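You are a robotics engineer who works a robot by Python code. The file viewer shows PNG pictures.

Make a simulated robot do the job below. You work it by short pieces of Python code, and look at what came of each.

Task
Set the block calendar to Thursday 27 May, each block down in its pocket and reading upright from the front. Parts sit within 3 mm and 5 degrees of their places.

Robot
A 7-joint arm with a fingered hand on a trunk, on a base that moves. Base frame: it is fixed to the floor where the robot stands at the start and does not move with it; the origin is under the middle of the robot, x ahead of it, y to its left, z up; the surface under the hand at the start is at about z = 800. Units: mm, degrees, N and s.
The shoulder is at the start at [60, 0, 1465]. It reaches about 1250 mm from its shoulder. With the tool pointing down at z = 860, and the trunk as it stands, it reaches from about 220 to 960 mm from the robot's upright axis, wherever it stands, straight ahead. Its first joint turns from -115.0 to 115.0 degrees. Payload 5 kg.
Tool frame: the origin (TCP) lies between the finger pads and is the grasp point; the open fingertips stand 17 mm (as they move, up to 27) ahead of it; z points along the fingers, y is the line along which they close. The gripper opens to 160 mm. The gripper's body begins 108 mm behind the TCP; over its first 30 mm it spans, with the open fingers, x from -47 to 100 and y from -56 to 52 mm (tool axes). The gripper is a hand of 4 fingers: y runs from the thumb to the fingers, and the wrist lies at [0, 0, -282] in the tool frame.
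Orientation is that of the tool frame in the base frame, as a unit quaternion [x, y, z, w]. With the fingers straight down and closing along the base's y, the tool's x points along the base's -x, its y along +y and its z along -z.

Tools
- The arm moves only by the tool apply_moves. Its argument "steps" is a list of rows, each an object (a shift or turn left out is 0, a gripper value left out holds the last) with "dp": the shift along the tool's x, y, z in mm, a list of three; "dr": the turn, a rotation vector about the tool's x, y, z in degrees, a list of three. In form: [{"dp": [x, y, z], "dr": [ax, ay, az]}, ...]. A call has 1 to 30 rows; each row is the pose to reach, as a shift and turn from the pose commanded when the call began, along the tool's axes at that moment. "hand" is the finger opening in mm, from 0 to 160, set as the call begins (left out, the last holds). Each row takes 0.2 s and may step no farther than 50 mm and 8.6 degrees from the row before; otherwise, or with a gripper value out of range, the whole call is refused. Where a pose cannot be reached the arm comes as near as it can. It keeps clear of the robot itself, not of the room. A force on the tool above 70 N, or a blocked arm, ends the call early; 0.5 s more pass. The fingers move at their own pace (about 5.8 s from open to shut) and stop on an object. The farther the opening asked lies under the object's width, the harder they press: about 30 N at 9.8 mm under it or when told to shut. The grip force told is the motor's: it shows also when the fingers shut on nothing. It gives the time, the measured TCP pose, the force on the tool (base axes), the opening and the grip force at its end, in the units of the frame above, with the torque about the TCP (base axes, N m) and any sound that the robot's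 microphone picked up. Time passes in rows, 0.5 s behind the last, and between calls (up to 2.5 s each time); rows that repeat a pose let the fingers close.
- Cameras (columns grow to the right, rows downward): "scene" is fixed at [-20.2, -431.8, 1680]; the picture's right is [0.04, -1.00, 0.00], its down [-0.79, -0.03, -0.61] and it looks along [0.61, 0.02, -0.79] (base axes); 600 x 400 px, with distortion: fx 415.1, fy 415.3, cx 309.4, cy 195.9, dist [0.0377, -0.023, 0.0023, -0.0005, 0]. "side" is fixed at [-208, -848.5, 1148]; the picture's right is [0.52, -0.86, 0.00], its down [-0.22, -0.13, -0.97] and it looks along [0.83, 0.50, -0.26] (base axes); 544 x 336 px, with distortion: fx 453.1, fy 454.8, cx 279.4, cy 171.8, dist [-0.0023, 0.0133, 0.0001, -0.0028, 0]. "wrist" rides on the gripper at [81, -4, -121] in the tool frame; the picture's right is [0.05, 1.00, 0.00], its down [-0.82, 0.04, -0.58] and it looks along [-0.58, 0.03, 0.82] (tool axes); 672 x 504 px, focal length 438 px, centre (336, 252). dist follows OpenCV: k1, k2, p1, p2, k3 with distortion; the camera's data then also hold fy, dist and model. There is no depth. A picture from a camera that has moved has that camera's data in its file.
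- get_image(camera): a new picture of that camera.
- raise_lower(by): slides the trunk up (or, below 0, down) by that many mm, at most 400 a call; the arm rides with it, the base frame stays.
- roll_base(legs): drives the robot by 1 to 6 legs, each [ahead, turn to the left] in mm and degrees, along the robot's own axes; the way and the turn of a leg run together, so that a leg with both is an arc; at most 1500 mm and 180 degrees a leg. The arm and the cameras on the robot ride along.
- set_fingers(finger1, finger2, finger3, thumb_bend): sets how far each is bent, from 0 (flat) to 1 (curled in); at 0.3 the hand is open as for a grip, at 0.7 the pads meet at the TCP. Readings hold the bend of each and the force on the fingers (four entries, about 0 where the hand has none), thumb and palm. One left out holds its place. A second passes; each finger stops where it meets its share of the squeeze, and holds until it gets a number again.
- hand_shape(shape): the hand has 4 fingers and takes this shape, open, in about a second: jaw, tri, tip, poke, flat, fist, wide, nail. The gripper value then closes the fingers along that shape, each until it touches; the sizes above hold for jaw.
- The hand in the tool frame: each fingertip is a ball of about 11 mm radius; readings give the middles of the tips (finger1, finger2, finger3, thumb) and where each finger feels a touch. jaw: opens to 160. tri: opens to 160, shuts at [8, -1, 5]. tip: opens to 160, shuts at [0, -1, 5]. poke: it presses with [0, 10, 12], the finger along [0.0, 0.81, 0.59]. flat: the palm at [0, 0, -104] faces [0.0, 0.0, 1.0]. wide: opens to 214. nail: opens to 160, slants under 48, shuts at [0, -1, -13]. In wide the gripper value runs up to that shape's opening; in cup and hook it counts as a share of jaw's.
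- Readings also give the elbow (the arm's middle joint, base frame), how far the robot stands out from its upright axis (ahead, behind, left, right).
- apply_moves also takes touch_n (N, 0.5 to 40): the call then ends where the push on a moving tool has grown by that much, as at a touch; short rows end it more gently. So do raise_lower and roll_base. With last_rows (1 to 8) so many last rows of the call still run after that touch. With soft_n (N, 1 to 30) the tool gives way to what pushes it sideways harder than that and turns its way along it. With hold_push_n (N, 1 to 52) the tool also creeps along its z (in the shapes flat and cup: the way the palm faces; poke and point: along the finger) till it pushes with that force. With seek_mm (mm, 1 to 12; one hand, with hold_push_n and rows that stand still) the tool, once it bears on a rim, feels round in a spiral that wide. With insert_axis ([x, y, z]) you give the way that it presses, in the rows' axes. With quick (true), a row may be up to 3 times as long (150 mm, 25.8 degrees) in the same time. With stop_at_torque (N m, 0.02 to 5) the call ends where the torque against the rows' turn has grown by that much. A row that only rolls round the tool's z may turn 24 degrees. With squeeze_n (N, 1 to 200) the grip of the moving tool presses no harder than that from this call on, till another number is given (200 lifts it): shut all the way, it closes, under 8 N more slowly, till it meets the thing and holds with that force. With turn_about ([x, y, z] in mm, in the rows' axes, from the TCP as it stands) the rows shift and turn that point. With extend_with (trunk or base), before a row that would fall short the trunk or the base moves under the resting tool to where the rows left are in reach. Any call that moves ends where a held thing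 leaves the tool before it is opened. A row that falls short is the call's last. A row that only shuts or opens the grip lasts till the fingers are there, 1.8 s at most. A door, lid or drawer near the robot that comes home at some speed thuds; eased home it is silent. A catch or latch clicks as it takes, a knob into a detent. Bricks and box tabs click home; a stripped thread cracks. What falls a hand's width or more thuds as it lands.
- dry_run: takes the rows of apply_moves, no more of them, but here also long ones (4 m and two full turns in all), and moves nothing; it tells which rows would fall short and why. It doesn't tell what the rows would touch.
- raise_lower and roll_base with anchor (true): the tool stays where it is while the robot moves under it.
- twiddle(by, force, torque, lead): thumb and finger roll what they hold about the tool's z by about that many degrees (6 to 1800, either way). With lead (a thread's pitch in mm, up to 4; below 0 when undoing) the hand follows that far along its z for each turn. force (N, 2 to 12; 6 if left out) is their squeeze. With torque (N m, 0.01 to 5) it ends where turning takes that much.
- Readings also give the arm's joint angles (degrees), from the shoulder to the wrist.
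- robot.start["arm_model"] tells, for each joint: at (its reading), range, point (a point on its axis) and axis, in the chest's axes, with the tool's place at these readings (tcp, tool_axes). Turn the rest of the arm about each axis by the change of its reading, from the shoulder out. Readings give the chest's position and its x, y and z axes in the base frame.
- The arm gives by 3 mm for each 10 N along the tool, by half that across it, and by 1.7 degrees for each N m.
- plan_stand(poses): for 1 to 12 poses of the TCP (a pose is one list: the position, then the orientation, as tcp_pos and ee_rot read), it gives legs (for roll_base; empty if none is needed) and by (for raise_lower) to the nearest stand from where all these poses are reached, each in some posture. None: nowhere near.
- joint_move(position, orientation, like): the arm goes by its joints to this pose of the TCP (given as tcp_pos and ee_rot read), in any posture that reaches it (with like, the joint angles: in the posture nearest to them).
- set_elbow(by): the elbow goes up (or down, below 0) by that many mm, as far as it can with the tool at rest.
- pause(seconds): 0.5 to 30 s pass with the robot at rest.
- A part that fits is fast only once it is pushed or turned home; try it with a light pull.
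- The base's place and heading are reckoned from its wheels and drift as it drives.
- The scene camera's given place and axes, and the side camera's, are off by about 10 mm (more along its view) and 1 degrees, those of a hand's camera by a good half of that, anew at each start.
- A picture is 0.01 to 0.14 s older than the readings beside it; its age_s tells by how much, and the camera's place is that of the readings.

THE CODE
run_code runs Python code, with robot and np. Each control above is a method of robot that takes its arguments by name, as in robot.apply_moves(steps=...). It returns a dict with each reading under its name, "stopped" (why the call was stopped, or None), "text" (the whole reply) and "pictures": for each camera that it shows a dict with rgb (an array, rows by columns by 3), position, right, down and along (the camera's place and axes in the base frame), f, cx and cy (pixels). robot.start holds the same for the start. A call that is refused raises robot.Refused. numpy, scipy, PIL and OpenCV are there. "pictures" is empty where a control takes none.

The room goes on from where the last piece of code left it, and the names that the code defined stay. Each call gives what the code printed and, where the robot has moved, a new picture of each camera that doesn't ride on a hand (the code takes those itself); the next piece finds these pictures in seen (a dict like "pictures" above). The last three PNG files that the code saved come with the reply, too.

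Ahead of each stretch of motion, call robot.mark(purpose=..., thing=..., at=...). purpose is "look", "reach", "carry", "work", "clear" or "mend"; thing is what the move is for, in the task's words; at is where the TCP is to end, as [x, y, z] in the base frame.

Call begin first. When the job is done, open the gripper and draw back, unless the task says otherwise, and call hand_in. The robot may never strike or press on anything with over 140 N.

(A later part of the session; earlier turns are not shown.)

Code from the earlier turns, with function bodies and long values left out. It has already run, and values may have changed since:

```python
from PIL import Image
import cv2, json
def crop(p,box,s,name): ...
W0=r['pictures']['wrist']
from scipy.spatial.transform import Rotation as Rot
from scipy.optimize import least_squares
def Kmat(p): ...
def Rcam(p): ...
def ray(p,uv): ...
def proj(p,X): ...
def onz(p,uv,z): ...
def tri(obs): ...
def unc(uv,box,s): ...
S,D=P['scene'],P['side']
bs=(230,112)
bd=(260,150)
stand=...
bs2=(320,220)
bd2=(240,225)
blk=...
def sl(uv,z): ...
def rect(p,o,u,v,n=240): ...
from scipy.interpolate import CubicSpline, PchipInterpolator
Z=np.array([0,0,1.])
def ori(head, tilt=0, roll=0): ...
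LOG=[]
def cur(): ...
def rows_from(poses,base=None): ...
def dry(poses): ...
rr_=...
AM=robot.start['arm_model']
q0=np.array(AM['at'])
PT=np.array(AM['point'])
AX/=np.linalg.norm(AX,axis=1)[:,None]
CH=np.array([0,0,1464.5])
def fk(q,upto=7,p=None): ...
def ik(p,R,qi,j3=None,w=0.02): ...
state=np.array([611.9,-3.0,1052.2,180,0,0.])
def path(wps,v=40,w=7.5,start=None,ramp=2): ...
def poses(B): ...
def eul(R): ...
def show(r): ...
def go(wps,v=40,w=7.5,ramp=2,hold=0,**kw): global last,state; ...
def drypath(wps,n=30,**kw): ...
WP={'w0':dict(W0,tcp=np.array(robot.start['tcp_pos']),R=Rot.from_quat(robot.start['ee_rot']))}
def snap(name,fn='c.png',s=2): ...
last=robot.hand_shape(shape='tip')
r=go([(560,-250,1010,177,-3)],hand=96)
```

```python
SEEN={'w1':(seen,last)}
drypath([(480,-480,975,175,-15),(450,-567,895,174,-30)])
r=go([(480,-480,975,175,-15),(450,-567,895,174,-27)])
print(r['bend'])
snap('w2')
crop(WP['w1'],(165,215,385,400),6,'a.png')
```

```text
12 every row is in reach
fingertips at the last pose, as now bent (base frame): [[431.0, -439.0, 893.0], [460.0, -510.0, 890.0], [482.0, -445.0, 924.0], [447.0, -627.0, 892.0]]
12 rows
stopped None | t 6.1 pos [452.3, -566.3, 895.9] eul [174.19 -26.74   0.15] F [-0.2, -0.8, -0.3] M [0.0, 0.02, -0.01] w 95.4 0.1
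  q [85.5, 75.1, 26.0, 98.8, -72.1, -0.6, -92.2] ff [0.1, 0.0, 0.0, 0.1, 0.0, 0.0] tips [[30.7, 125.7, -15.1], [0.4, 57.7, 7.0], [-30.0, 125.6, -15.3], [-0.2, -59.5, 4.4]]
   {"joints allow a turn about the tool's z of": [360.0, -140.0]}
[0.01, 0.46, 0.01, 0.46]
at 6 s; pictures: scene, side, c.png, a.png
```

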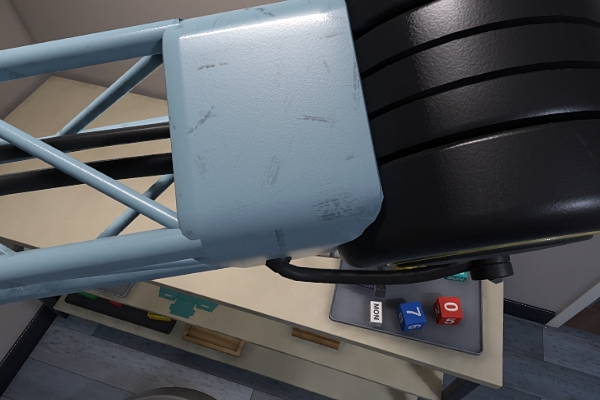

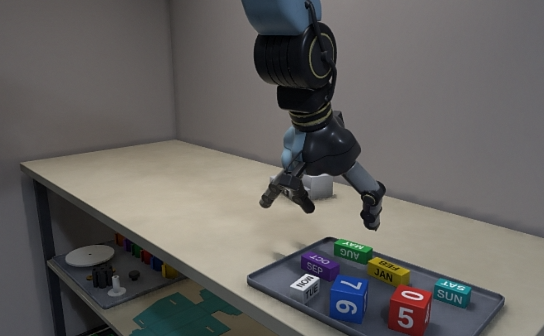

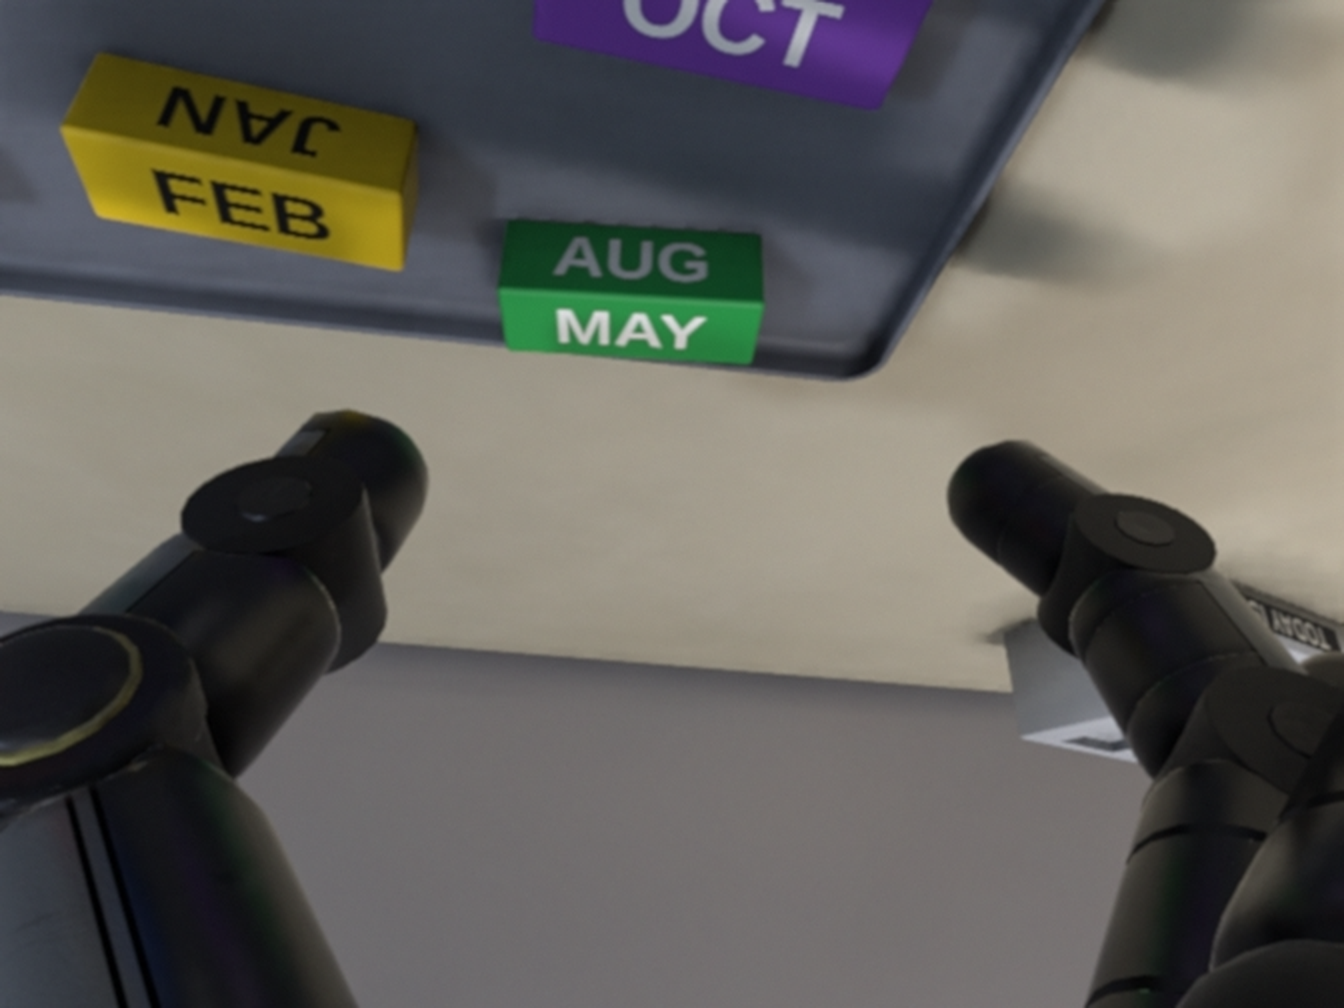

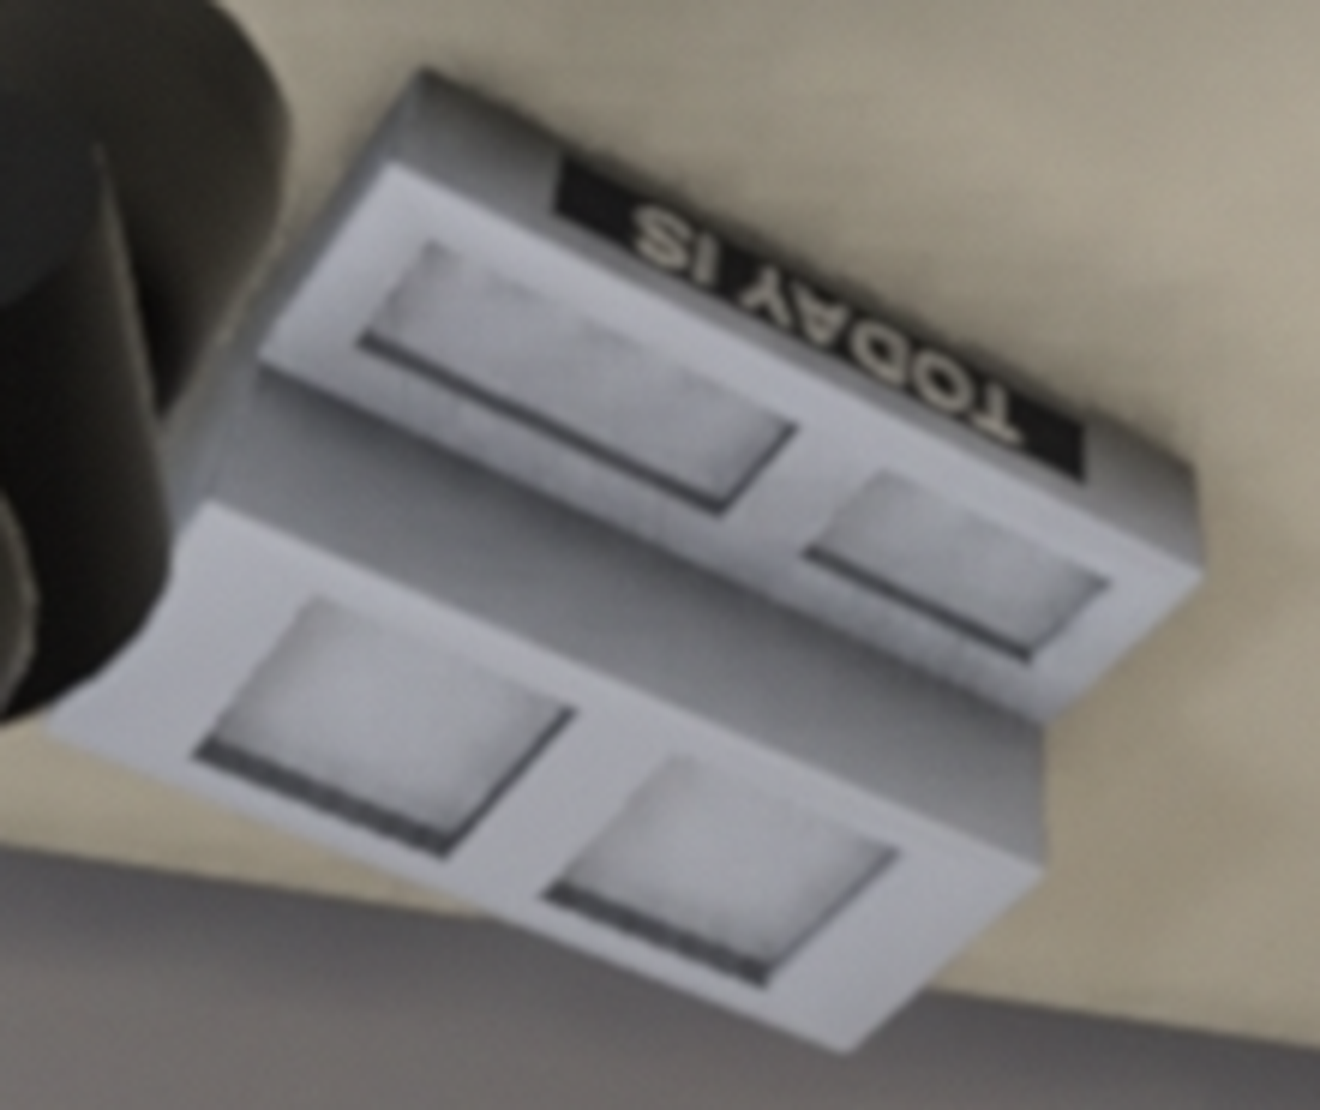

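```python
SEEN['w2']=(seen,last)
print(last['elbow'])
PAR={};PRI={}
def addp(k,v,s):PAR[k]=np.array(v,float);PRI[k]=(np.array(v,float),np.array(s,float)*np.ones(len(v)))
addp('S',[0]*6,[8,8,14,.8,.8,.8]);addp('D',[0]*6,[8,8,14,.8,.8,.8]);addp('W',[0]*6,[4,4,6,.5,.5,.5])
addp('z',[795,3],[15,2])
addp('st',[750,-265,-35],[50,50,20])  # front middle, heading of 'back'
addp('sd',[76,46,108,26,58, 10,36,57,104, 66,-18,-2,8,55,5,6],[5]*16)
addp('bd',[45,24,66,47],[3]*4)
for k,v in dict(g=(497,-572,174),y=(475,-652,164),p=(415,-535,166),w=(335,-562,-93),b=(328,-636,-77),r=(345,-717,0),t=(470,-750,176)).items():addp(k,v,[50,50,20])
def cam(name,Q):
    if name in('S','D'):p={'S':S,'D':D}[name];c=Q[name];e=None
    else:p=WP[name];c=Q['W'];e=Q.get('e'+name)
    R=Rcam(p);o=np.array(p['position'])+R@c[:3];R=R@Rot.from_rotvec(c[3:],degrees=True).as_matrix()
    if e is not None:o=o+e[:3];R=Rot.from_rotvec(e[3:],degrees=True).as_matrix()@R
    q=dict(p);q.update(position=o,right=R[:,0],down=R[:,1],along=R[:,2]);return q
def stw(Q,u,v,h):
    x,y,a=Q['st'];a=np.radians(a);b=np.array([np.cos(a),np.sin(a),0]);r=np.array([np.sin(a),-np.cos(a),0])
    return np.array([x,y,Q['z'][0]])+u*r+v*b+h*Z
def stp(Q,n):
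    hw,d1,d2,h1,h2,f1,b1,f2,b2,e,a1,a2,c1,c2,p1,p2=Q['sd']
    g,c=n.split('.')
    deep=g.endswith('_');g=g.rstrip('_')
    L,R,F,B,h={'bot':(-hw,hw,0,d2,0),'lo':(-hw,hw,0,d1,h1),'up':(-hw,hw,d1,d2,h2),'wk':(-e,a1,f1,b1,h1),'mo':(a2,e,f1,b1,h1),'c1':(-c2,-c1,f2,b2,h2),'c2':(c1,c2,f2,b2,h2)}[g]
    if deep:h-=p1 if g in('wk','mo') else p2
    return stw(Q,L if c[1]=='L' else R,F if c[0]=='F' else B,h)
def dims(Q,k):
    c,s,m,w=Q['bd'];return np.array({'g':(s,m,s),'y':(s,m,s),'p':(s,m,s),'w':(s,w,s),'t':(s,w,s),'b':(c,c,c),'r':(c,c,c)}[k[0]])
def pt(Q,n,view=None):
    if isinstance(n,str):return stp(Q,n)
    if n[0]=='abs':return np.array(n[1])
    k=n[0];d=dims(Q,k);v=Q[k];l=np.array(n[1:])*d/2
    if len(v)==3:
        a=np.radians(v[2]);c,s=np.cos(a),np.sin(a)
        return np.array([v[0]+c*l[0]-s*l[1],v[1]+s*l[0]+c*l[1],Q['z'].sum()+d[2]/2+l[2]])
    X=v[:3]+Rot.from_euler('ZYX',v[3:],degrees=True).apply(l)
    if 'H' in k:X=WP[view]['tcp']+WP[view]['R'].apply(X)
    return X
OBS=[]  # view, point, uv, sigma
def ob(view,box,s,d,sig=0.5):
    if view not in('S','D') and 'e'+view not in PAR:addp('e'+view,[0]*6,[.4,.4,.4,.08,.08,.08])
    for n,uv in d:OBS.append((view,n,np.array(unc(uv,box,s)),sig))
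nm={'upFL':'up.FL','upBL':'up.BL','upBR':'up.BR','upFR':'up.FR','loFL':'lo.FL','loFR':'lo.FR','loBR':'lo.BR','botFR':'bot.FR','botBR':'bot.BR'}
ob('S',bs,12,[(nm[k],v[0]) for k,v in stand.items()]+[('wk.FL',(188,470)),('wk.BL',(258,405)),('wk.BR',(412,497)),('mo.FL',(388,592)),('mo.BL',(460,525)),('mo.BR',(683,657)),('c1.FL',(343,288)),('c1.BL',(465,175)),('c1.BR',(610,256)),('c2.FL',(543,403)),('c2.BL',(665,287)),('c2.BR',(820,375))])
ob('D',bd,12,[(nm[k],v[1]) for k,v in stand.items()])
bn={'red0':('r',1,1,1),'red1':('r',1,-1,1),'red2':('r',-1,-1,1),'red3':('r',-1,1,1),'blue0':('b',-1,1,1),'blue1':('b',1,1,1),'blue2':('b',1,-1,1),'blue3':('b',-1,-1,1),'blueb':('b',-1,-1,-1),'blueb2':('b',1,-1,-1),
'g0':('g',-1,-1,1),'g1':('g',-1,1,1),'g2':('g',1,1,1),'g3':('g',1,-1,1),'w0':('w',-1,1,1),'w1':('w',1,1,1),'w2':('w',1,-1,1),'w3':('w',-1,-1,1)}
ob('S',bs2,6,[(bn[k],v[0]) for k,v in blk.items()]+[(('y',-1,-1,1),(472,217)),(('y',-1,1,1),(640,265)),(('y',1,1,1),(632,320)),(('y',1,-1,1),(457,268)),(('p',-1,-1,1),(212,300)),(('p',-1,1,1),(378,343)),(('p',1,1,1),(365,400)),(('p',1,-1,1),(193,355))])
ob('D',bd2,5,[(bn[k],v[1]) for k,v in blk.items()]+[(('y',-1,-1,1),(682,157)),(('y',-1,1,1),(852,226)),(('y',1,1,1),(808,252)),(('y',1,-1,1),(638,180)),(('p',-1,-1,1),(352,132)),(('p',-1,1,1),(498,196)),(('p',1,1,1),(450,220)),(('p',1,-1,1),(305,152))])
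ob('w1',(165,215),6,[('bot.FR',(422,66)),('lo.FR',(390,162)),('lo.BR',(257,357)),('up.FR',(210,502)),('up.BR',(40,733)),('up.BL',(848,1056)),('up.FL',(1045,872)),('lo.BL',(1043,725)),('lo.FL',(1205,572)),('bot.FL',(1193,468)),
('mo.FR',(430,238)),('mo.BR',(355,345)),('mo.BL',(720,518)),('mo.FL',(803,425)),('wk.FR',(882,466)),('wk.BR',(798,555)),('wk.BL',(1030,665)),('wk.FL',(1115,582)),('c2.FR',(312,592)),('c2.BR',(190,757)),('c2.BL',(445,860)),('c2.FL',(580,710)),('c1.FR',(675,750)),('c1.BR',(538,898)),('c1.BL',(765,990)),('c1.FL',(903,851))],0.4)
ob('w2',(0,0),2,[(('g',1,1,-1),(508,220)),(('g',1,-1,-1),(761,235)),(('g',1,1,1),(499,287)),(('g',1,-1,1),(764,302)),(('g',-1,1,1),(507,350)),(('g',-1,-1,1),(751,364)),
(('y',1,1,-1),(99,53)),(('y',1,-1,-1),(416,121)),(('y',1,1,1),(61,126)),(('y',1,-1,1),(401,194)),(('y',-1,1,1),(98,216)),(('y',-1,-1,1),(402,271)),(('p',-1,1,1),(534,38)),(('p',-1,-1,1),(880,109)),('up.BR',(1020,738))],0.5)
def solve(free=None,verbose=True):
    keys=[k for k in PAR if free is None or k in free];ix=np.cumsum([0]+[len(PAR[k]) for k in keys])
    views=sorted({o[0] for o in OBS}|{e[0] for e in EDG})
    def un(x):
        Q=dict(PAR);Q.update({k:x[ix[i]:ix[i+1]] for i,k in enumerate(keys)});return Q
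    def f(x,rep=False):
        Q=un(x);out=[]
        for v in views:
            c=cam(v,Q);oo=[o for o in OBS if o[0]==v]
            if oo:
                e=(proj(c,[pt(Q,o[1],v) for o in oo])-np.array([o[2] for o in oo]))
                if rep:print(v,'pts rms',np.sqrt((e**2).mean()).round(2),'max',abs(e).max().round(2))
                out.append((e/np.array([o[3] for o in oo])[:,None]).ravel())
            ee=[o for o in EDG if o[0]==v]
            if ee:
                uv=proj(c,[pt(Q,n,v) for o in ee for n in o[1:3]]).reshape(-1,2,2);al=[]
                for o,(a,b) in zip(ee,uv):
                    t=(b-a)/np.linalg.norm(b-a);e=(o[3]-a)@np.array([-t[1],t[0]]);out.append(e/o[4]);al.append(e)
                if rep:print(v,'edge rms',np.sqrt((np.concatenate(al)**2).mean()).round(2))
        out+=[(Q[k]-PRI[k][0])/PRI[k][1] for k in keys]
        return np.concatenate(out)
    s=least_squares(f,np.concatenate([PAR[k] for k in keys]),loss='soft_l1',f_scale=2)
    PAR.update(un(s.x));sd=np.sqrt(np.diag(np.linalg.inv(s.jac.T@s.jac)))
    if verbose:
        f(s.x,True)
        for i,k in enumerate(keys):
            if not k.startswith('ew'):print(k,PAR[k],'+-',sd[ix[i]:ix[i+1]])
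EDG=[]
def tipw(r,i):return np.array(r['tcp_pos'])+Rot.from_quat(r['ee_rot']).apply(r['fingertips'][i])
solve()
def overlay(c,rgb,pts,box,s,fn,lines=[],rad=None):
    im=Image.fromarray(rgb).crop(box);im=np.array(im.resize((im.width*s,im.height*s),Image.LANCZOS))
    T=lambda X:tuple(int(round(16*v)) for v in (proj(c,X)[0]+0.5-np.array(box[:2]))*s)
    for X in pts:
        rr=3 if rad is None else rad*c['f']/((np.array(X)-c['position'])@c['along'])*s
        cv2.circle(im,T(X),int(rr*16),(255,0,0),1,cv2.LINE_AA,4)
    for a,b in lines:cv2.line(im,T(a),T(b),(255,255,0),1,cv2.LINE_AA,4)
    Image.fromarray(im).save(fn)
overlay(cam('w2',PAR),WP['w2']['rgb'],[tipw(last,i) for i in(1,3)],(100,150,600,330),3,'a.png',rad=11)
overlay(cam('D',PAR),seen['side']['rgb'],[tipw(last,i) for i in range(4)],(240,150,400,250),7,'b.png',rad=11)
overlay(cam('S',PAR),SEEN['w1'][0]['scene']['rgb'],[tipw(SEEN['w1'][1],i) for i in range(4)],(140,100,300,200),7,'c.png',rad=11)
```

```text
[117.2, -488.0, 1556.5]
D pts rms 0.4 max 1.65
S pts rms 0.31 max 1.02
w1 pts rms 0.27 max 0.99
w2 pts rms 0.46 max 1.16
S [ 1.6  -9.    5.42 -0.46  0.42 -0.06] +- [5.64 6.24 4.79 0.33 0.32 0.28]
D [ 7.59 -9.26  4.71 -0.23 -0.51 -0.12] +- [4.57 3.65 5.22 0.14 0.27 0.2 ]
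W [ 1.11 -1.5  -8.43  0.28  0.64  0.34] +- [3.55 3.11 3.31 0.18 0.27 0.21]
z [801.52   1.59] +- [3.52 1.18]
st [ 738.39 -276.84  -35.02] +- [2.85 4.44 0.29]
sd [ 74.53  46.03 107.35  24.93  56.35   9.84  34.81  54.93  99.67  63.53 -17.08  -2.09   8.56  53.26   5.     6.  ] +- [0.31 0.39 0.58 0.49 0.55 0.36 0.39 0.49 0.57 0.33 0.33 0.31 0.21 0.31 5.   5.  ]
bd [43.31 23.06 64.05 46.75] +- [0.35 0.18 0.41 0.84]
g [ 489.68 -577.06  173.5 ] +- [3.13 3.81 0.43]
y [ 447.16 -655.61  163.09] +- [3.3  3.83 0.37]
p [ 408.9  -552.98  165.24] +- [2.99 3.66 0.39]
w [ 332.48 -567.4   -93.14] +- [3.09 3.6  0.86]
b [ 326.1  -640.09  -78.44] +- [3.27 3.66 0.64]
r [ 340.75 -720.24    2.02] +- [3.52 3.81 0.73]
t [ 470. -750.  176.] +- [50. 50. 20.]
at 6 s; pictures: a.png, b.png, c.png
```

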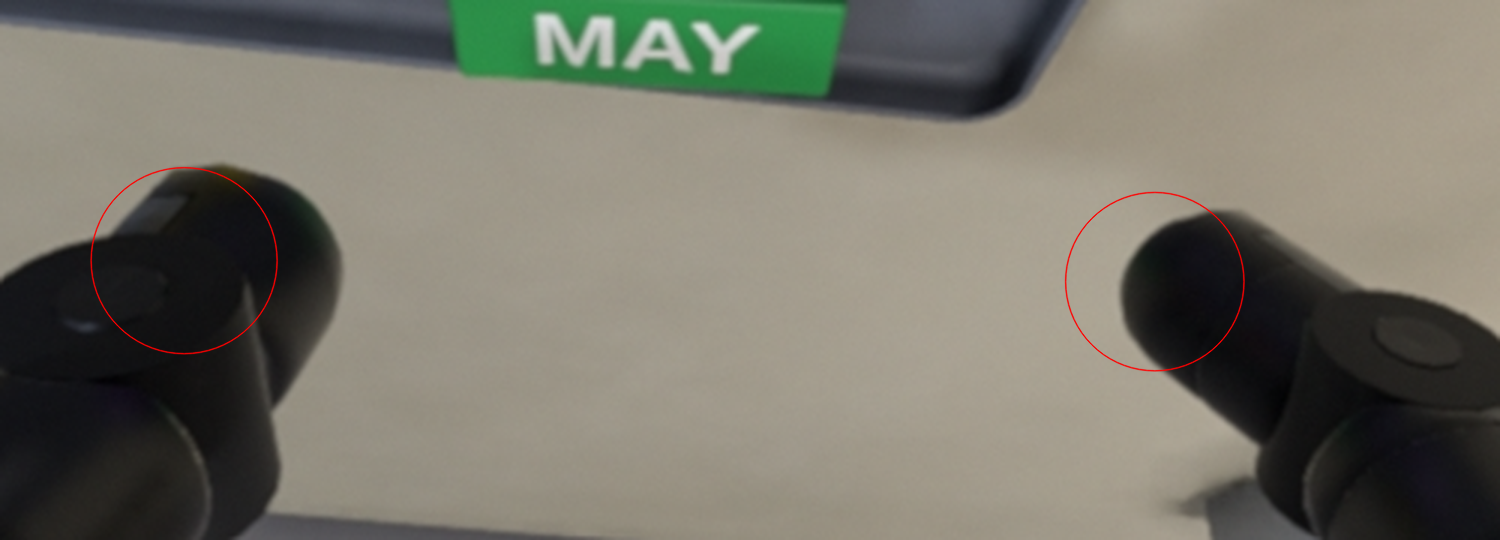

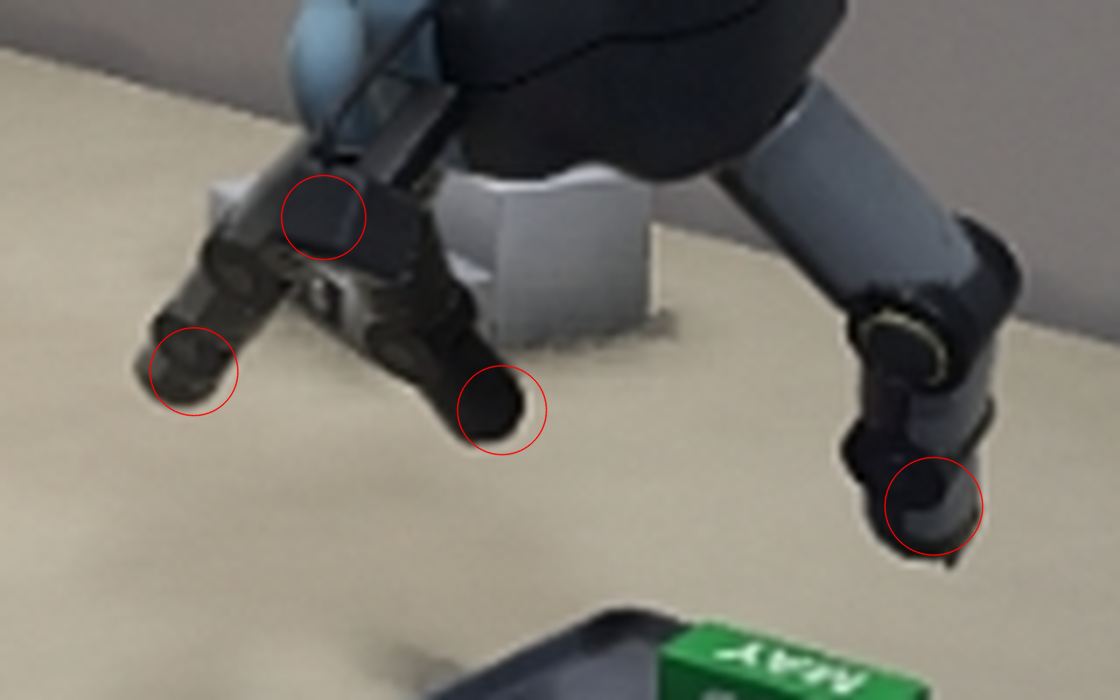

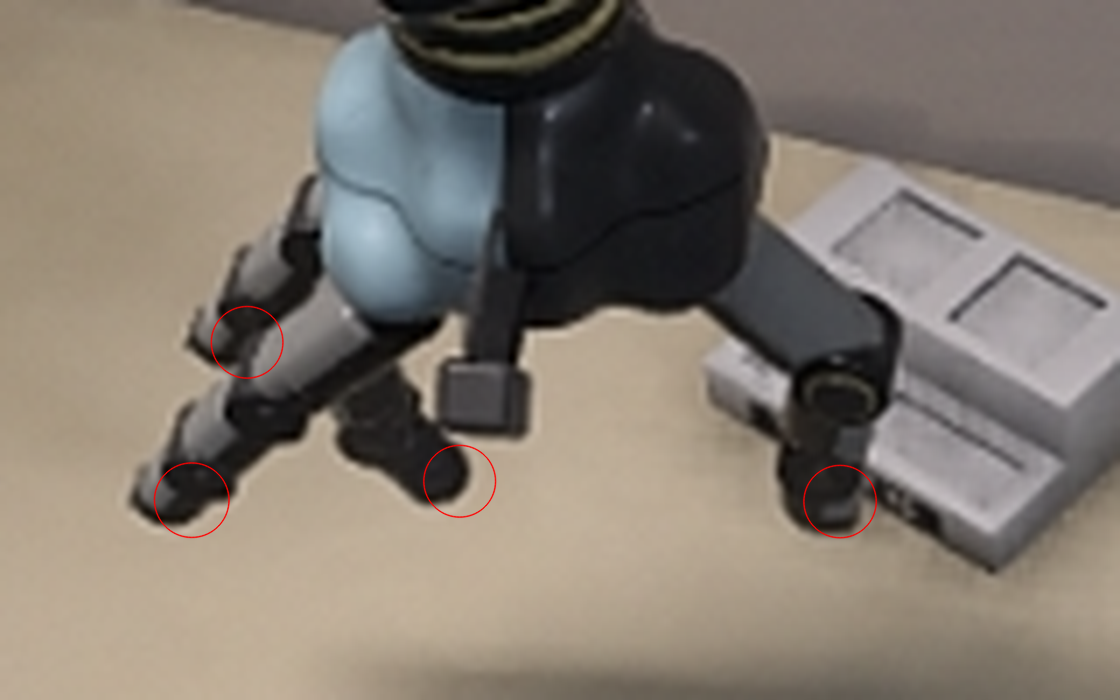

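```python
A=lambda r,i:('abs',tuple(tipw(r,i)))
r1=SEEN['w1'][1];r2=SEEN['w2'][1]
ob('w2',(100,150),3,[(A(r2,1),(1205,295)),(A(r2,3),(245,268))],2.0)
ob('D',(240,150),7,[(A(r2,0),(182,365)),(A(r2,1),(483,402)),(A(r2,3),(920,510))],0.7)
ob('S',(140,100),7,[(A(r1,0),(168,490)),(A(r1,1),(437,472)),(A(r1,2),(222,335)),(A(r1,3),(822,495))],0.7)
solve()
```

```text
D pts rms 0.44 max 1.73
S pts rms 0.31 max 1.0
w1 pts rms 0.27 max 0.96
w2 pts rms 0.64 max 2.01
S [ 5.21 -4.07  5.43 -0.31  0.59  0.02] +- [4.79 3.67 1.78 0.22 0.28 0.12]
D [ 8.06 -8.36  1.22 -0.25 -0.28 -0.18] +- [2.76 1.99 2.97 0.13 0.18 0.18]
W [ -4.74  -2.67 -10.2    0.29   0.46   0.44] +- [0.88 0.82 1.17 0.17 0.2  0.15]
z [801.93   2.06] +- [1.15 1.08]
st [ 736.1  -284.2   -35.16] +- [1.36 1.08 0.2 ]
sd [ 74.5   46.04 107.4   24.89  56.32   9.84  34.84  54.94  99.72  63.5  -17.09  -2.11   8.56  53.24   5.     6.  ] +- [0.26 0.38 0.56 0.48 0.53 0.36 0.39 0.48 0.54 0.29 0.33 0.31 0.21 0.28 5.   5.  ]
bd [43.22 22.97 63.75 46.68] +- [0.29 0.15 0.32 0.82]
g [ 486.4  -583.27  173.32] +- [1.19 0.51 0.34]
y [ 443.82 -661.31  162.91] +- [1.19 0.69 0.28]
p [ 406.02 -559.01  165.05] +- [1.03 0.54 0.31]
w [ 329.58 -573.01  -93.3 ] +- [1.12 0.76 0.84]
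b [ 323.03 -645.43  -78.57] +- [1.2  0.78 0.59]
r [ 337.47 -725.39    1.83] +- [1.39 0.92 0.69]
t [ 470. -750.  176.] +- [50. 50. 20.]
at 6 s; pictures: none, as the robot has not moved
```

```python
PIN=np.array([0,-1,5.7])
def hv(a):return np.array([np.cos(np.radians(a)),np.sin(np.radians(a)),0])
def tcp_for(pin,head,tilt,roll=0):return np.r_[np.array(pin)-ori(head,tilt,roll).apply(PIN),head,tilt,roll]
def gtarget():
    c=pt(PAR,('g',0,0,0));h=PAR['g'][2]
    return tcp_for(c+4*hv(h)+6*Z+2*hv(h-90),h,-27)
T=gtarget();print(T)
robot.mark(purpose='reach',thing='month block (MAY)',at=list(T[:3]))
pre=T.copy();pre[:3]+=26*Z+6*hv(T[3])
r=go([pre],v=25,hand=73)
snap('w3');SEEN['w3']=(None,last)
```

```text
[ 480.2  -579.52  826.55  173.32  -27.      0.  ]
5 rows
stopped None | t 7.6 pos [474.9, -578.2, 852.2] eul [173.04 -27.12  -0.03] F [-0.4, 0.6, -0.1] M [0.01, -0.02, 0.01] w 72.1 0.2
  q [84.7, 81.1, 27.6, 92.2, -72.8, 1.2, -92.3] ff [0.0, 0.1, 0.0, 0.0, 0.0, 0.0] tips [[30.3, 124.6, -15.1], [-0.3, 45.6, 6.3], [-30.3, 124.7, -15.2], [0.0, -49.2, 5.3]]
   {"joints allow a turn about the tool's z of": [360.0, -170.0]}
at 8 s; pictures: scene, side, c.png
```

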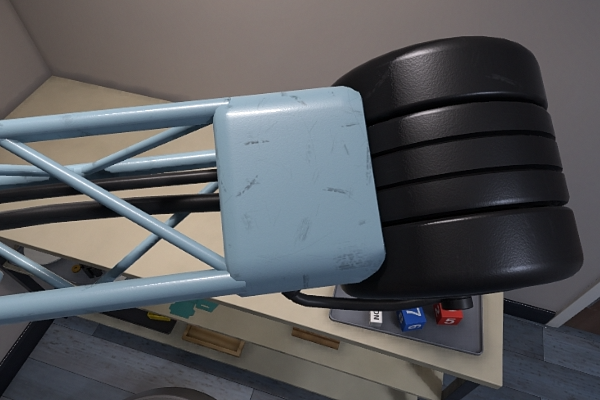

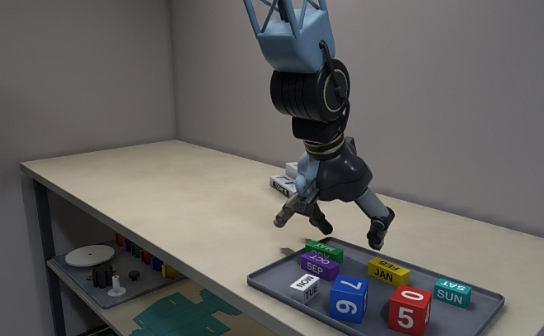

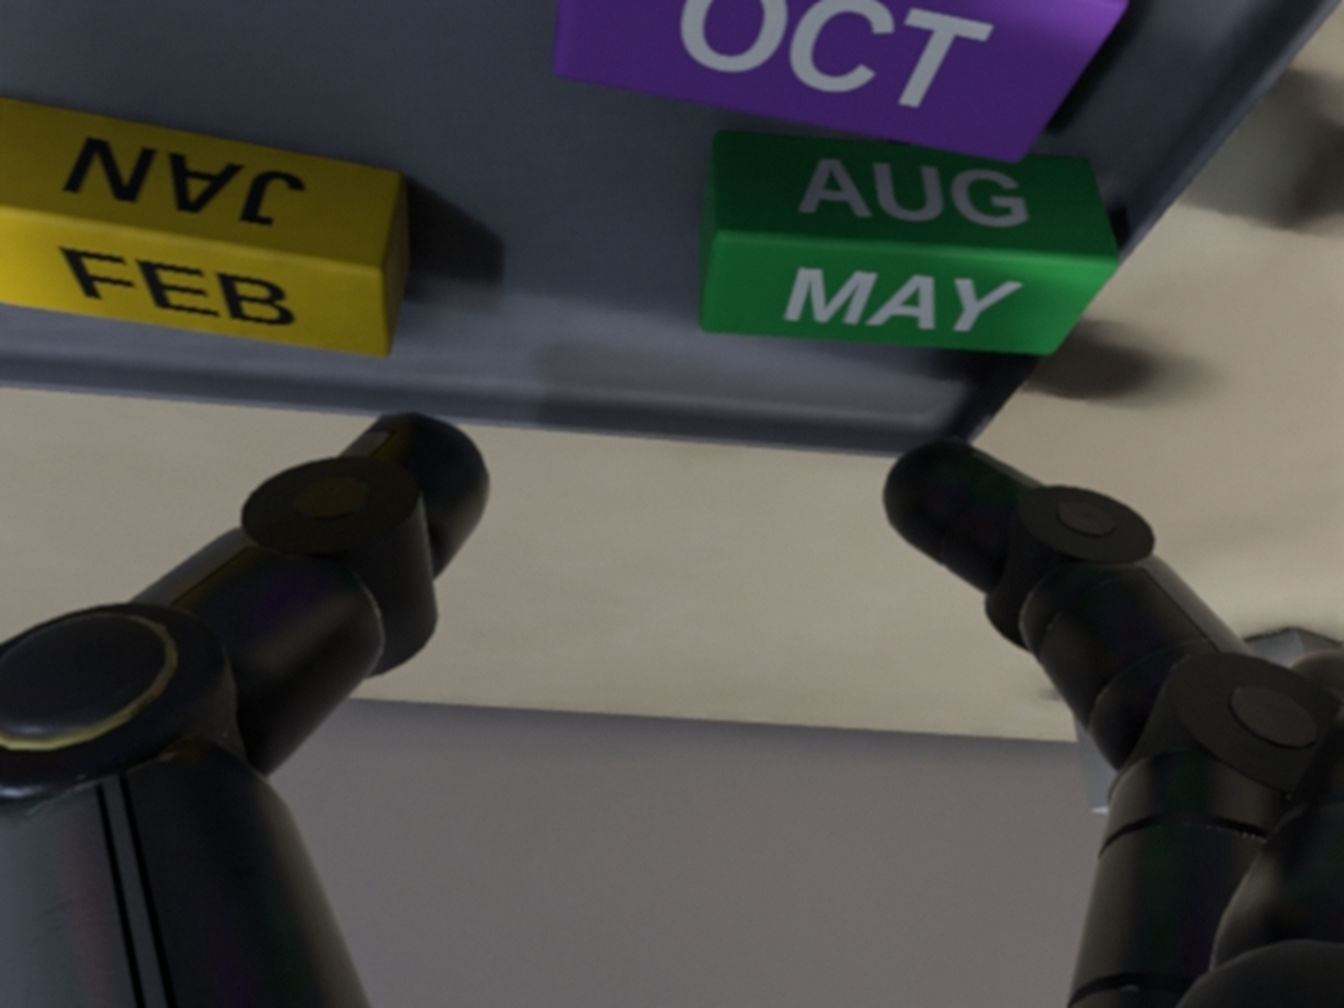

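```python
SEEN['w3']=(seen,last)
print(last['text'])
addp('g2',(465,-545,173),[50,50,20])
ob('w3',(0,0),2,[(('g2',1,1,-1),(717,130)),(('g2',1,-1,-1),(1086,157)),(('g2',1,1,1),(714,233)),(('g2',1,-1,1),(1120,260)),(('g2',-1,1,1),(702,331)),(('g2',-1,-1,1),(1051,355)),
(('y',1,-1,-1),(403,172)),(('y',1,-1,1),(383,268)),(('y',-1,-1,1),(389,357)),(('p',-1,1,1),(555,76)),(('p',-1,-1,1),(1018,163))],0.7)
r3=last
ob('w3',(0,0),2,[(A(r3,1),(939,495)),(A(r3,3),(426,481))],2.0)
solve()
crop(seen['side'],(240,170,440,336),6,'a.png')
snap('w3b')
print(np.abs(WP['w3b']['rgb'].astype(int)-WP['w3']['rgb']).mean())
```

```text
time_s: 7.6
tcp_pos: [474.9, -578.2, 852.2]
ee_rot: [0.059, 0.97, -0.014, 0.234]
wrist_force: [-0.4, 0.6, -0.1]
moment: [0.01, -0.02, 0.01]
grip_width: 72.1
finger_force: 0.2
shape: tip
bend: [0.02, 0.52, 0.02, 0.51]
finger forces: [0.0, 0.1, 0.0, 0.0, 0.0, 0.0]
fingertips: [[30.3, 124.6, -15.1], [-0.3, 45.6, 6.3], [-30.3, 124.7, -15.2], [0.0, -49.2, 5.3]]
joint angles: [84.7, 81.1, 27.6, 92.2, -72.8, 1.2, -92.3]
elbow: [125.7, -496.3, 1505.2]
joints allow a turn about the tool's z of: [360.0, -170.0]
trunk travel left (down, up): [-820.0, 170.0]
robot x, y, heading: [-1.1, -0.5, 0.2]
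stands out: [526.0, 310.0, 350.0, 669.0]
chest position: [-0.4, -0.8, 1463.9]
chest axes: [[1.0, 0.0, 0.0001], [0.0, 1.0, 0.0003], [-0.0001, -0.0003, 1.0]]
D pts rms 0.45 max 1.85
S pts rms 0.32 max 1.0
w1 pts rms 0.27 max 0.94
w2 pts rms 0.65 max 2.28
w3 pts rms 0.98 max 3.01
S [ 4.65 -5.11  4.76 -0.4   0.63  0.06] +- [4.71 3.58 1.63 0.21 0.27 0.11]
D [ 7.51 -8.62 -0.31 -0.29 -0.25 -0.12] +- [2.68 1.97 2.8  0.13 0.18 0.17]
W [ -4.72  -3.2  -10.55   0.33   0.43   0.42] +- [0.74 0.65 0.96 0.15 0.19 0.13]
z [801.41   2.06] +- [1.06 1.04]
st [ 735.7  -284.45  -35.14] +- [1.25 1.01 0.2 ]
sd [ 74.57  46.1  107.57  24.93  56.36   9.85  34.88  55.03  99.86  63.56 -17.11  -2.12   8.56  53.29   5.     6.  ] +- [0.25 0.38 0.54 0.48 0.53 0.36 0.39 0.47 0.52 0.28 0.33 0.31 0.21 0.28 5.   5.  ]
bd [43.32 23.1  63.8  46.71] +- [0.29 0.14 0.3  0.83]
g [ 485.89 -583.51  173.26] +- [1.07 0.39 0.34]
y [ 443.16 -661.61  162.93] +- [1.05 0.58 0.27]
p [ 405.48 -559.11  164.83] +- [0.88 0.45 0.27]
w [ 329.   -573.04  -93.39] +- [0.99 0.71 0.84]
b [ 322.45 -645.57  -78.63] +- [1.06 0.72 0.59]
r [ 336.84 -725.7     1.79] +- [1.25 0.85 0.69]
t [ 470. -750.  176.] +- [50. 50. 20.]
g2 [ 452.23 -543.46  171.58] +- [0.98 0.42 0.31]
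3.0299548059964727
at 8 s; pictures: a.png, c.png
```

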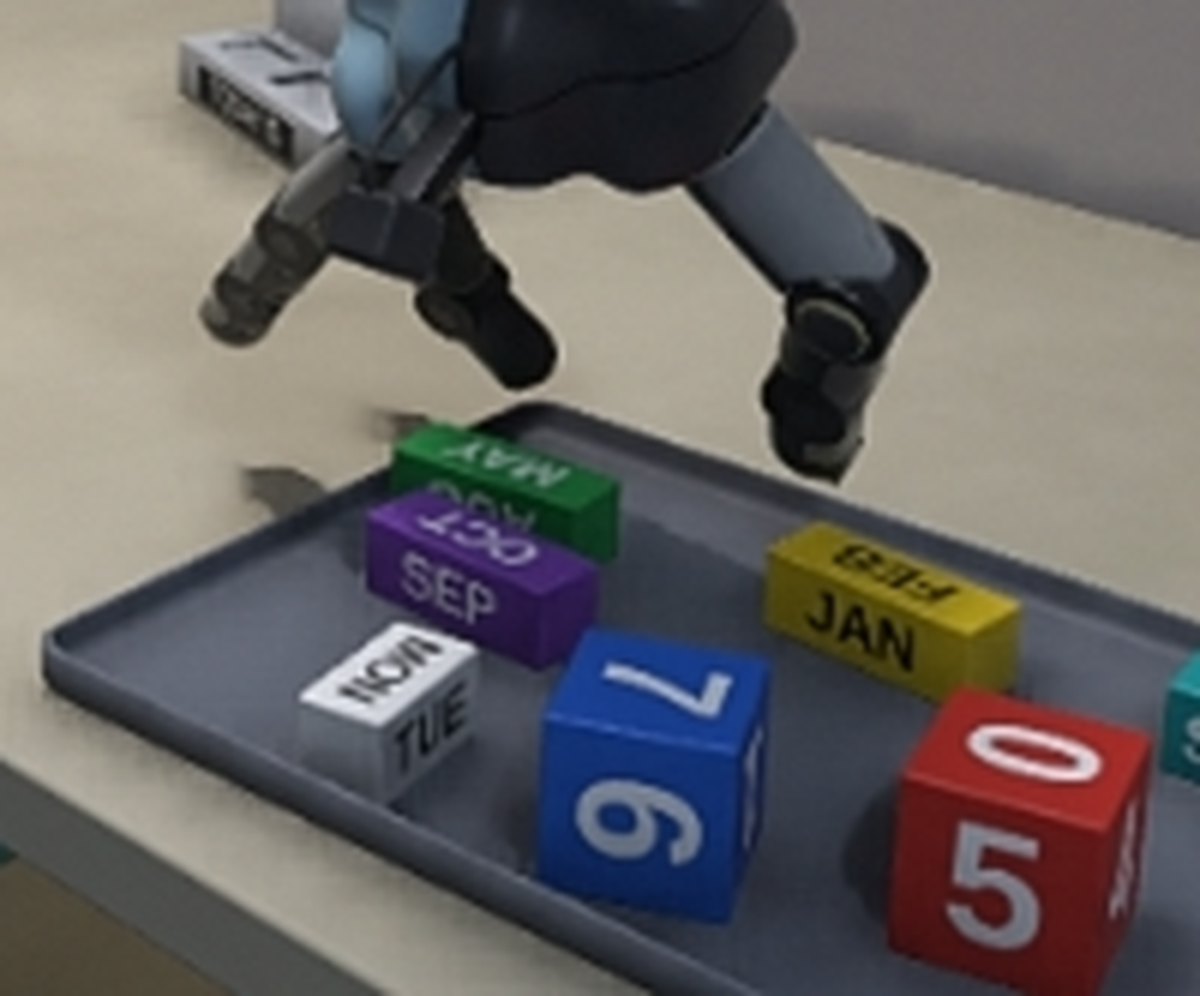

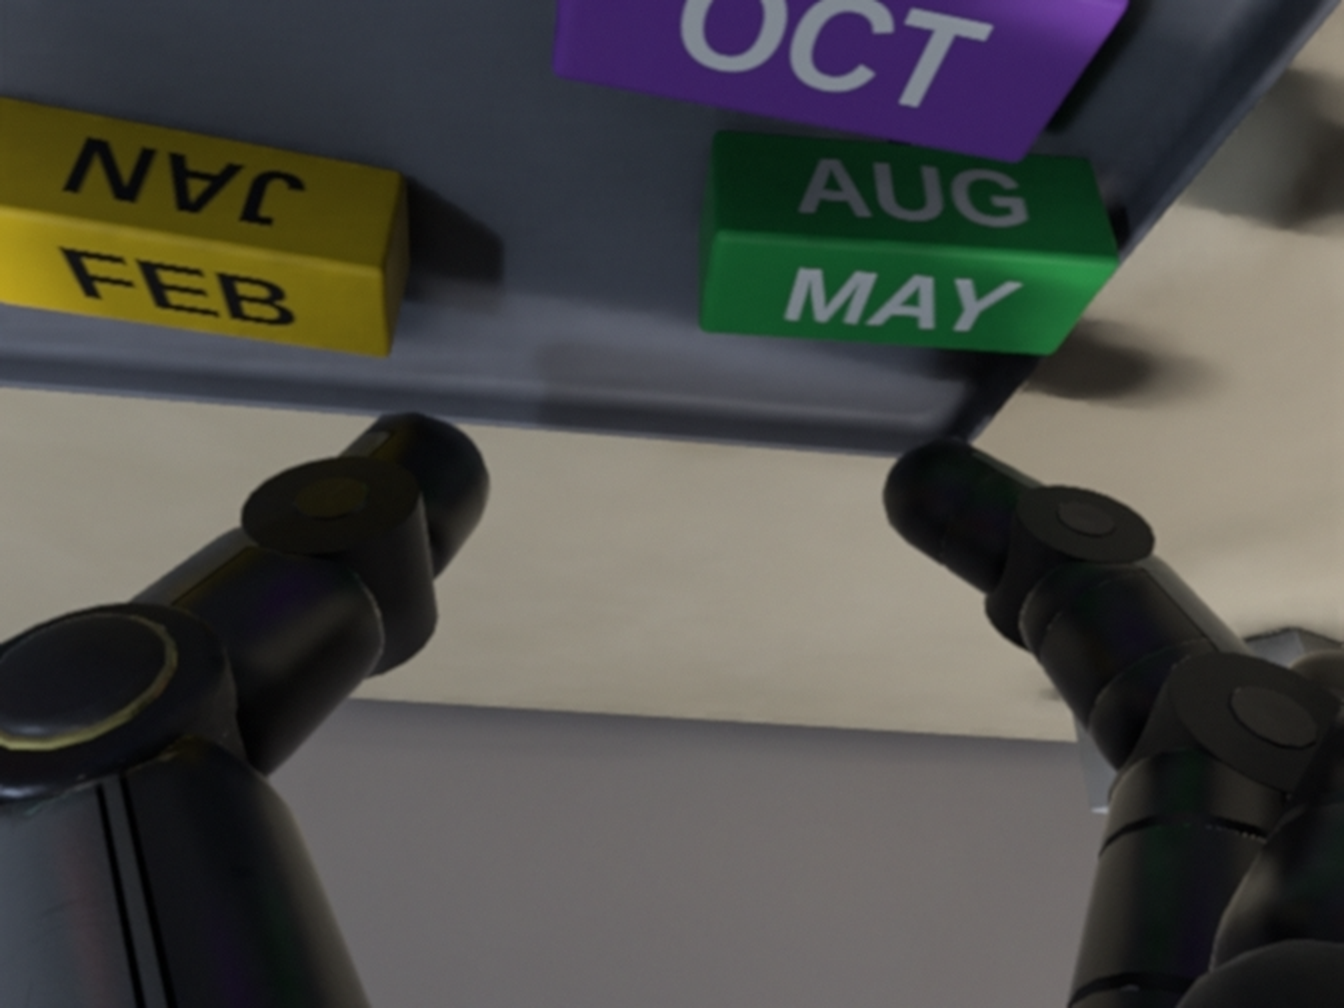

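```python
c3=cam('w3',PAR);c2=cam('w2',PAR);cS=cam('S',PAR);cD=cam('D',PAR)
for z in (808,812,816):
    print(z,[onz(c3,unc(u,(0,0),2),z)[:2] for u in[(975,440),(1130,268),(1344,25)]],[onz(cS,unc(u,bs2,6),z)[:2] for u in[(152,110),(58,560)]],[onz(cD,unc(u,bd2,5),z)[:2] for u in[(420,62),(45,248)]])
print(pt(PAR,('g2',0,-1,0)))
```

```text
808 [array([ 527.73, -510.83]), array([ 467.74, -495.95]), array([ 420.24, -484.86])] [array([ 518.44, -512.9 ]), array([ 328.83, -475.17])] [array([ 527.9 , -507.14]), array([ 332.14, -469.88])]
812 [array([ 521.29, -512.89]), array([ 463.33, -498.51]), array([ 417.43, -487.8 ])] [array([ 516.  , -512.55]), array([ 327.26, -474.99])] [array([ 519.52, -511.12]), array([ 326.  , -474.29])]
816 [array([ 514.84, -514.95]), array([ 458.91, -501.08]), array([ 414.63, -490.74])] [array([ 513.56, -512.2 ]), array([ 325.69, -474.81])] [array([ 511.13, -515.1 ]), array([ 319.86, -478.7 ])]
[ 456.9  -511.91  815.02]
at 8 s; pictures: none, as the robot has not moved
```

```python
PIN=np.array([0,-1,5.8])
c=pt(PAR,('g2',0,0,0));h=PAR['g2'][2];U=hv(h);V=hv(h-90)
def gp(u,v,z):return tcp_for(np.r_[(c+u*U+v*V)[:2],z],h,-27)
robot.mark(purpose='mend',thing='month block (MAY), which shifted against the tray rim',at=list(gp(2,-17,825.5)[:3]))
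r=go([gp(1,-2,846),gp(2,0,838)],v=20)
p=snap('w4')
c4=cam('w4',PAR)
def boxlines(k,view=None):
    import itertools
    cs=list(itertools.product((-1,1),repeat=3))
    return [(pt(PAR,(k,)+a,view),pt(PAR,(k,)+b,view)) for a in cs for b in cs if a<b and sum(x!=y for x,y in zip(a,b))==1]
overlay(c4,p['rgb'],[tipw(last,1),tipw(last,3)],(0,0,672,504),2,'c.png',boxlines('g2'),rad=11)
```

```text
5 rows
stopped None | t 9.1 pos [449.3, -542.0, 843.5] eul [171.43 -27.    -0.17] F [0.5, 0.1, -0.2] M [0.02, -0.02, 0.0] w 72.1 0.1
  q [73.7, 76.5, 12.0, 98.6, -60.6, -14.4, -92.5] ff [0.1, 0.1, 0.1, 0.1, 0.1, 0.1] tips [[30.3, 124.6, -15.1], [-0.3, 45.6, 6.3], [-30.3, 124.7, -15.2], [0.0, -49.2, 5.3]]
   {"joints allow a turn about the tool's z of": [300.0, -140.0]}
at 9 s; pictures: scene, side, c.png
```

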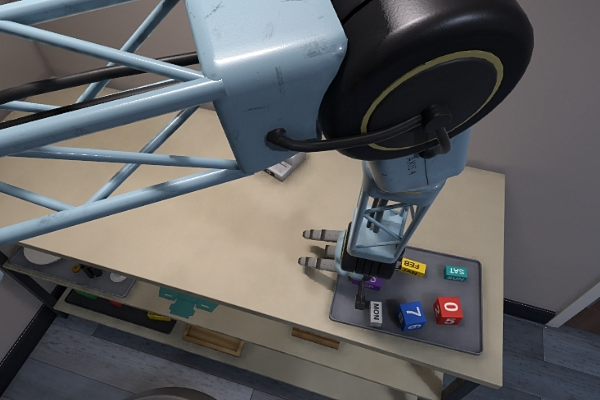

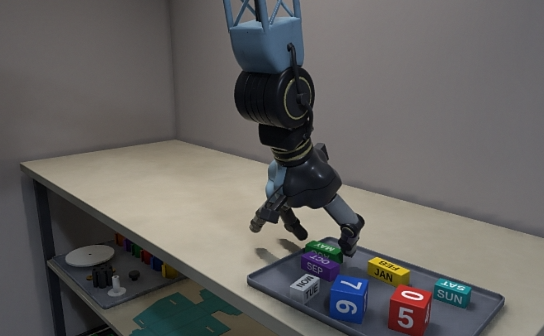

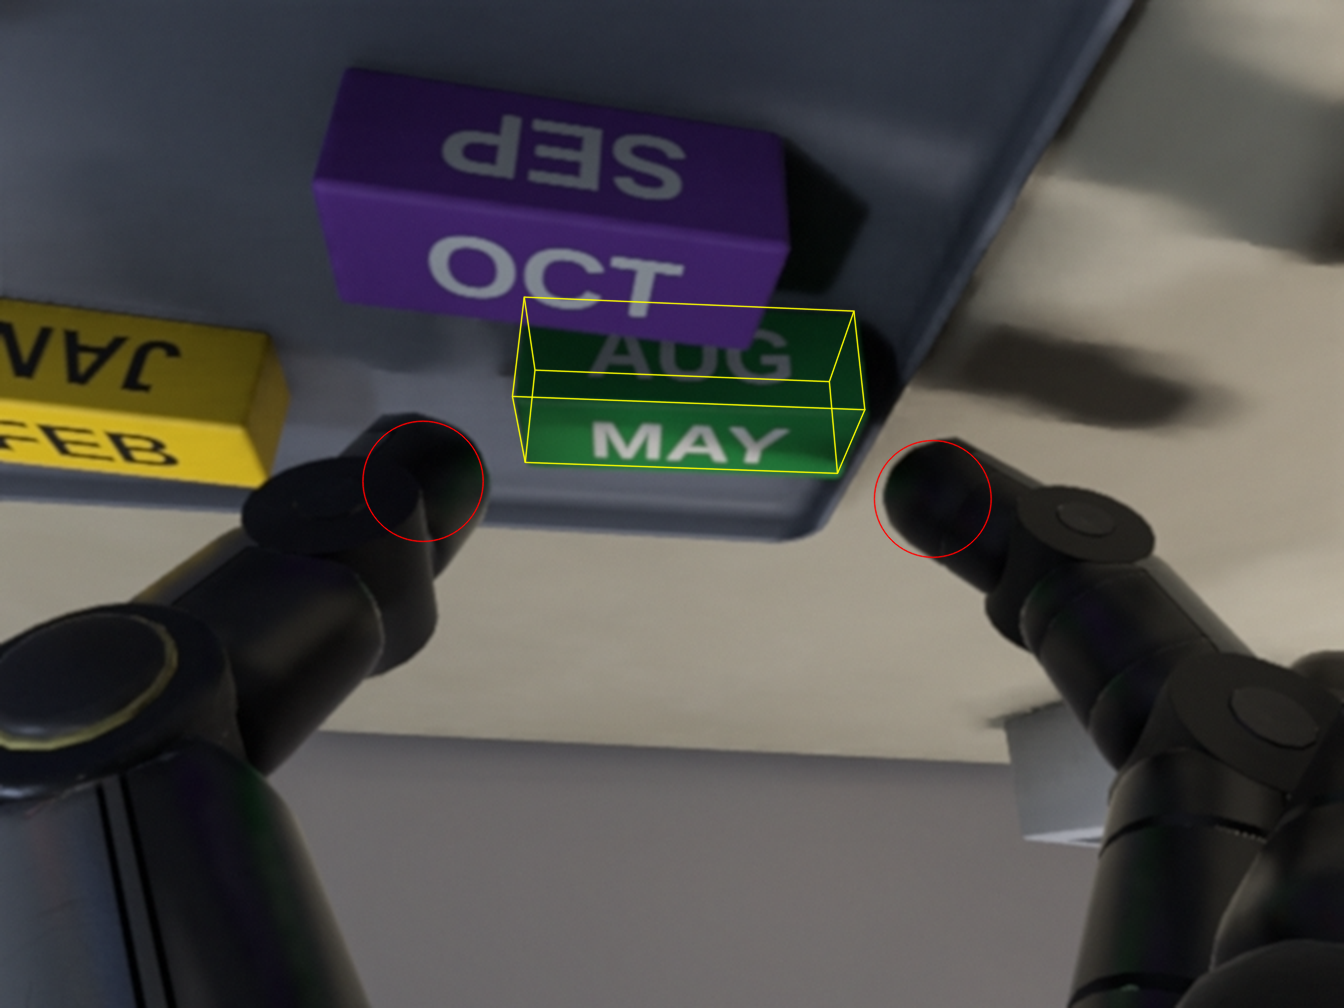

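```python
ob('w4',(0,0),2,[(('p',1,1,-1),(347,66)),(('p',1,-1,-1),(782,133)),(('p',1,1,1),(311,181)),(('p',1,-1,1),(791,247)),(('p',-1,1,1),(341,301)),(('p',-1,-1,1),(750,350)),(('g2',1,1,1),(512,396)),(('g2',1,-1,1),(866,411)),(('g2',-1,1,1),(525,464)),(('g2',-1,-1,1),(839,477)),(('y',1,-1,-1),(270,332)),(('y',1,-1,1),(238,424)),(('y',-1,-1,1),(265,488))],0.7)
r=go([gp(1,0,828),gp(1,-3,826),gp(1,-17,825.5)],v=6,ramp=1,touch_n=4)
p=snap('w5')
overlay(cam('w5',PAR),p['rgb'],[tipw(last,1),tipw(last,3)],(0,0,672,504),2,'c.png',boxlines('g2'),rad=11)
```

```text
6 rows
stopped None | t 10.7 pos [446.5, -558.3, 830.7] eul [171.57 -27.    -0.25] F [0.1, 1.4, 0.9] M [0.02, 0.02, 0.03] w 74.0 0.0
  q [76.7, 78.8, 14.8, 95.2, -65.9, -11.3, -90.2] ff [0.1, 1.1, 0.0, 0.1, 0.0, 0.1] tips [[30.3, 124.6, -15.1], [-0.4, 48.8, 5.7], [-30.3, 124.7, -15.2], [0.0, -49.2, 5.3]]
   {'touch': [None, [6.4, 49.5, 18.3], None, None], "joints allow a turn about the tool's z of": [320.0, -140.0]}
at 11 s; pictures: scene, side, c.png
```

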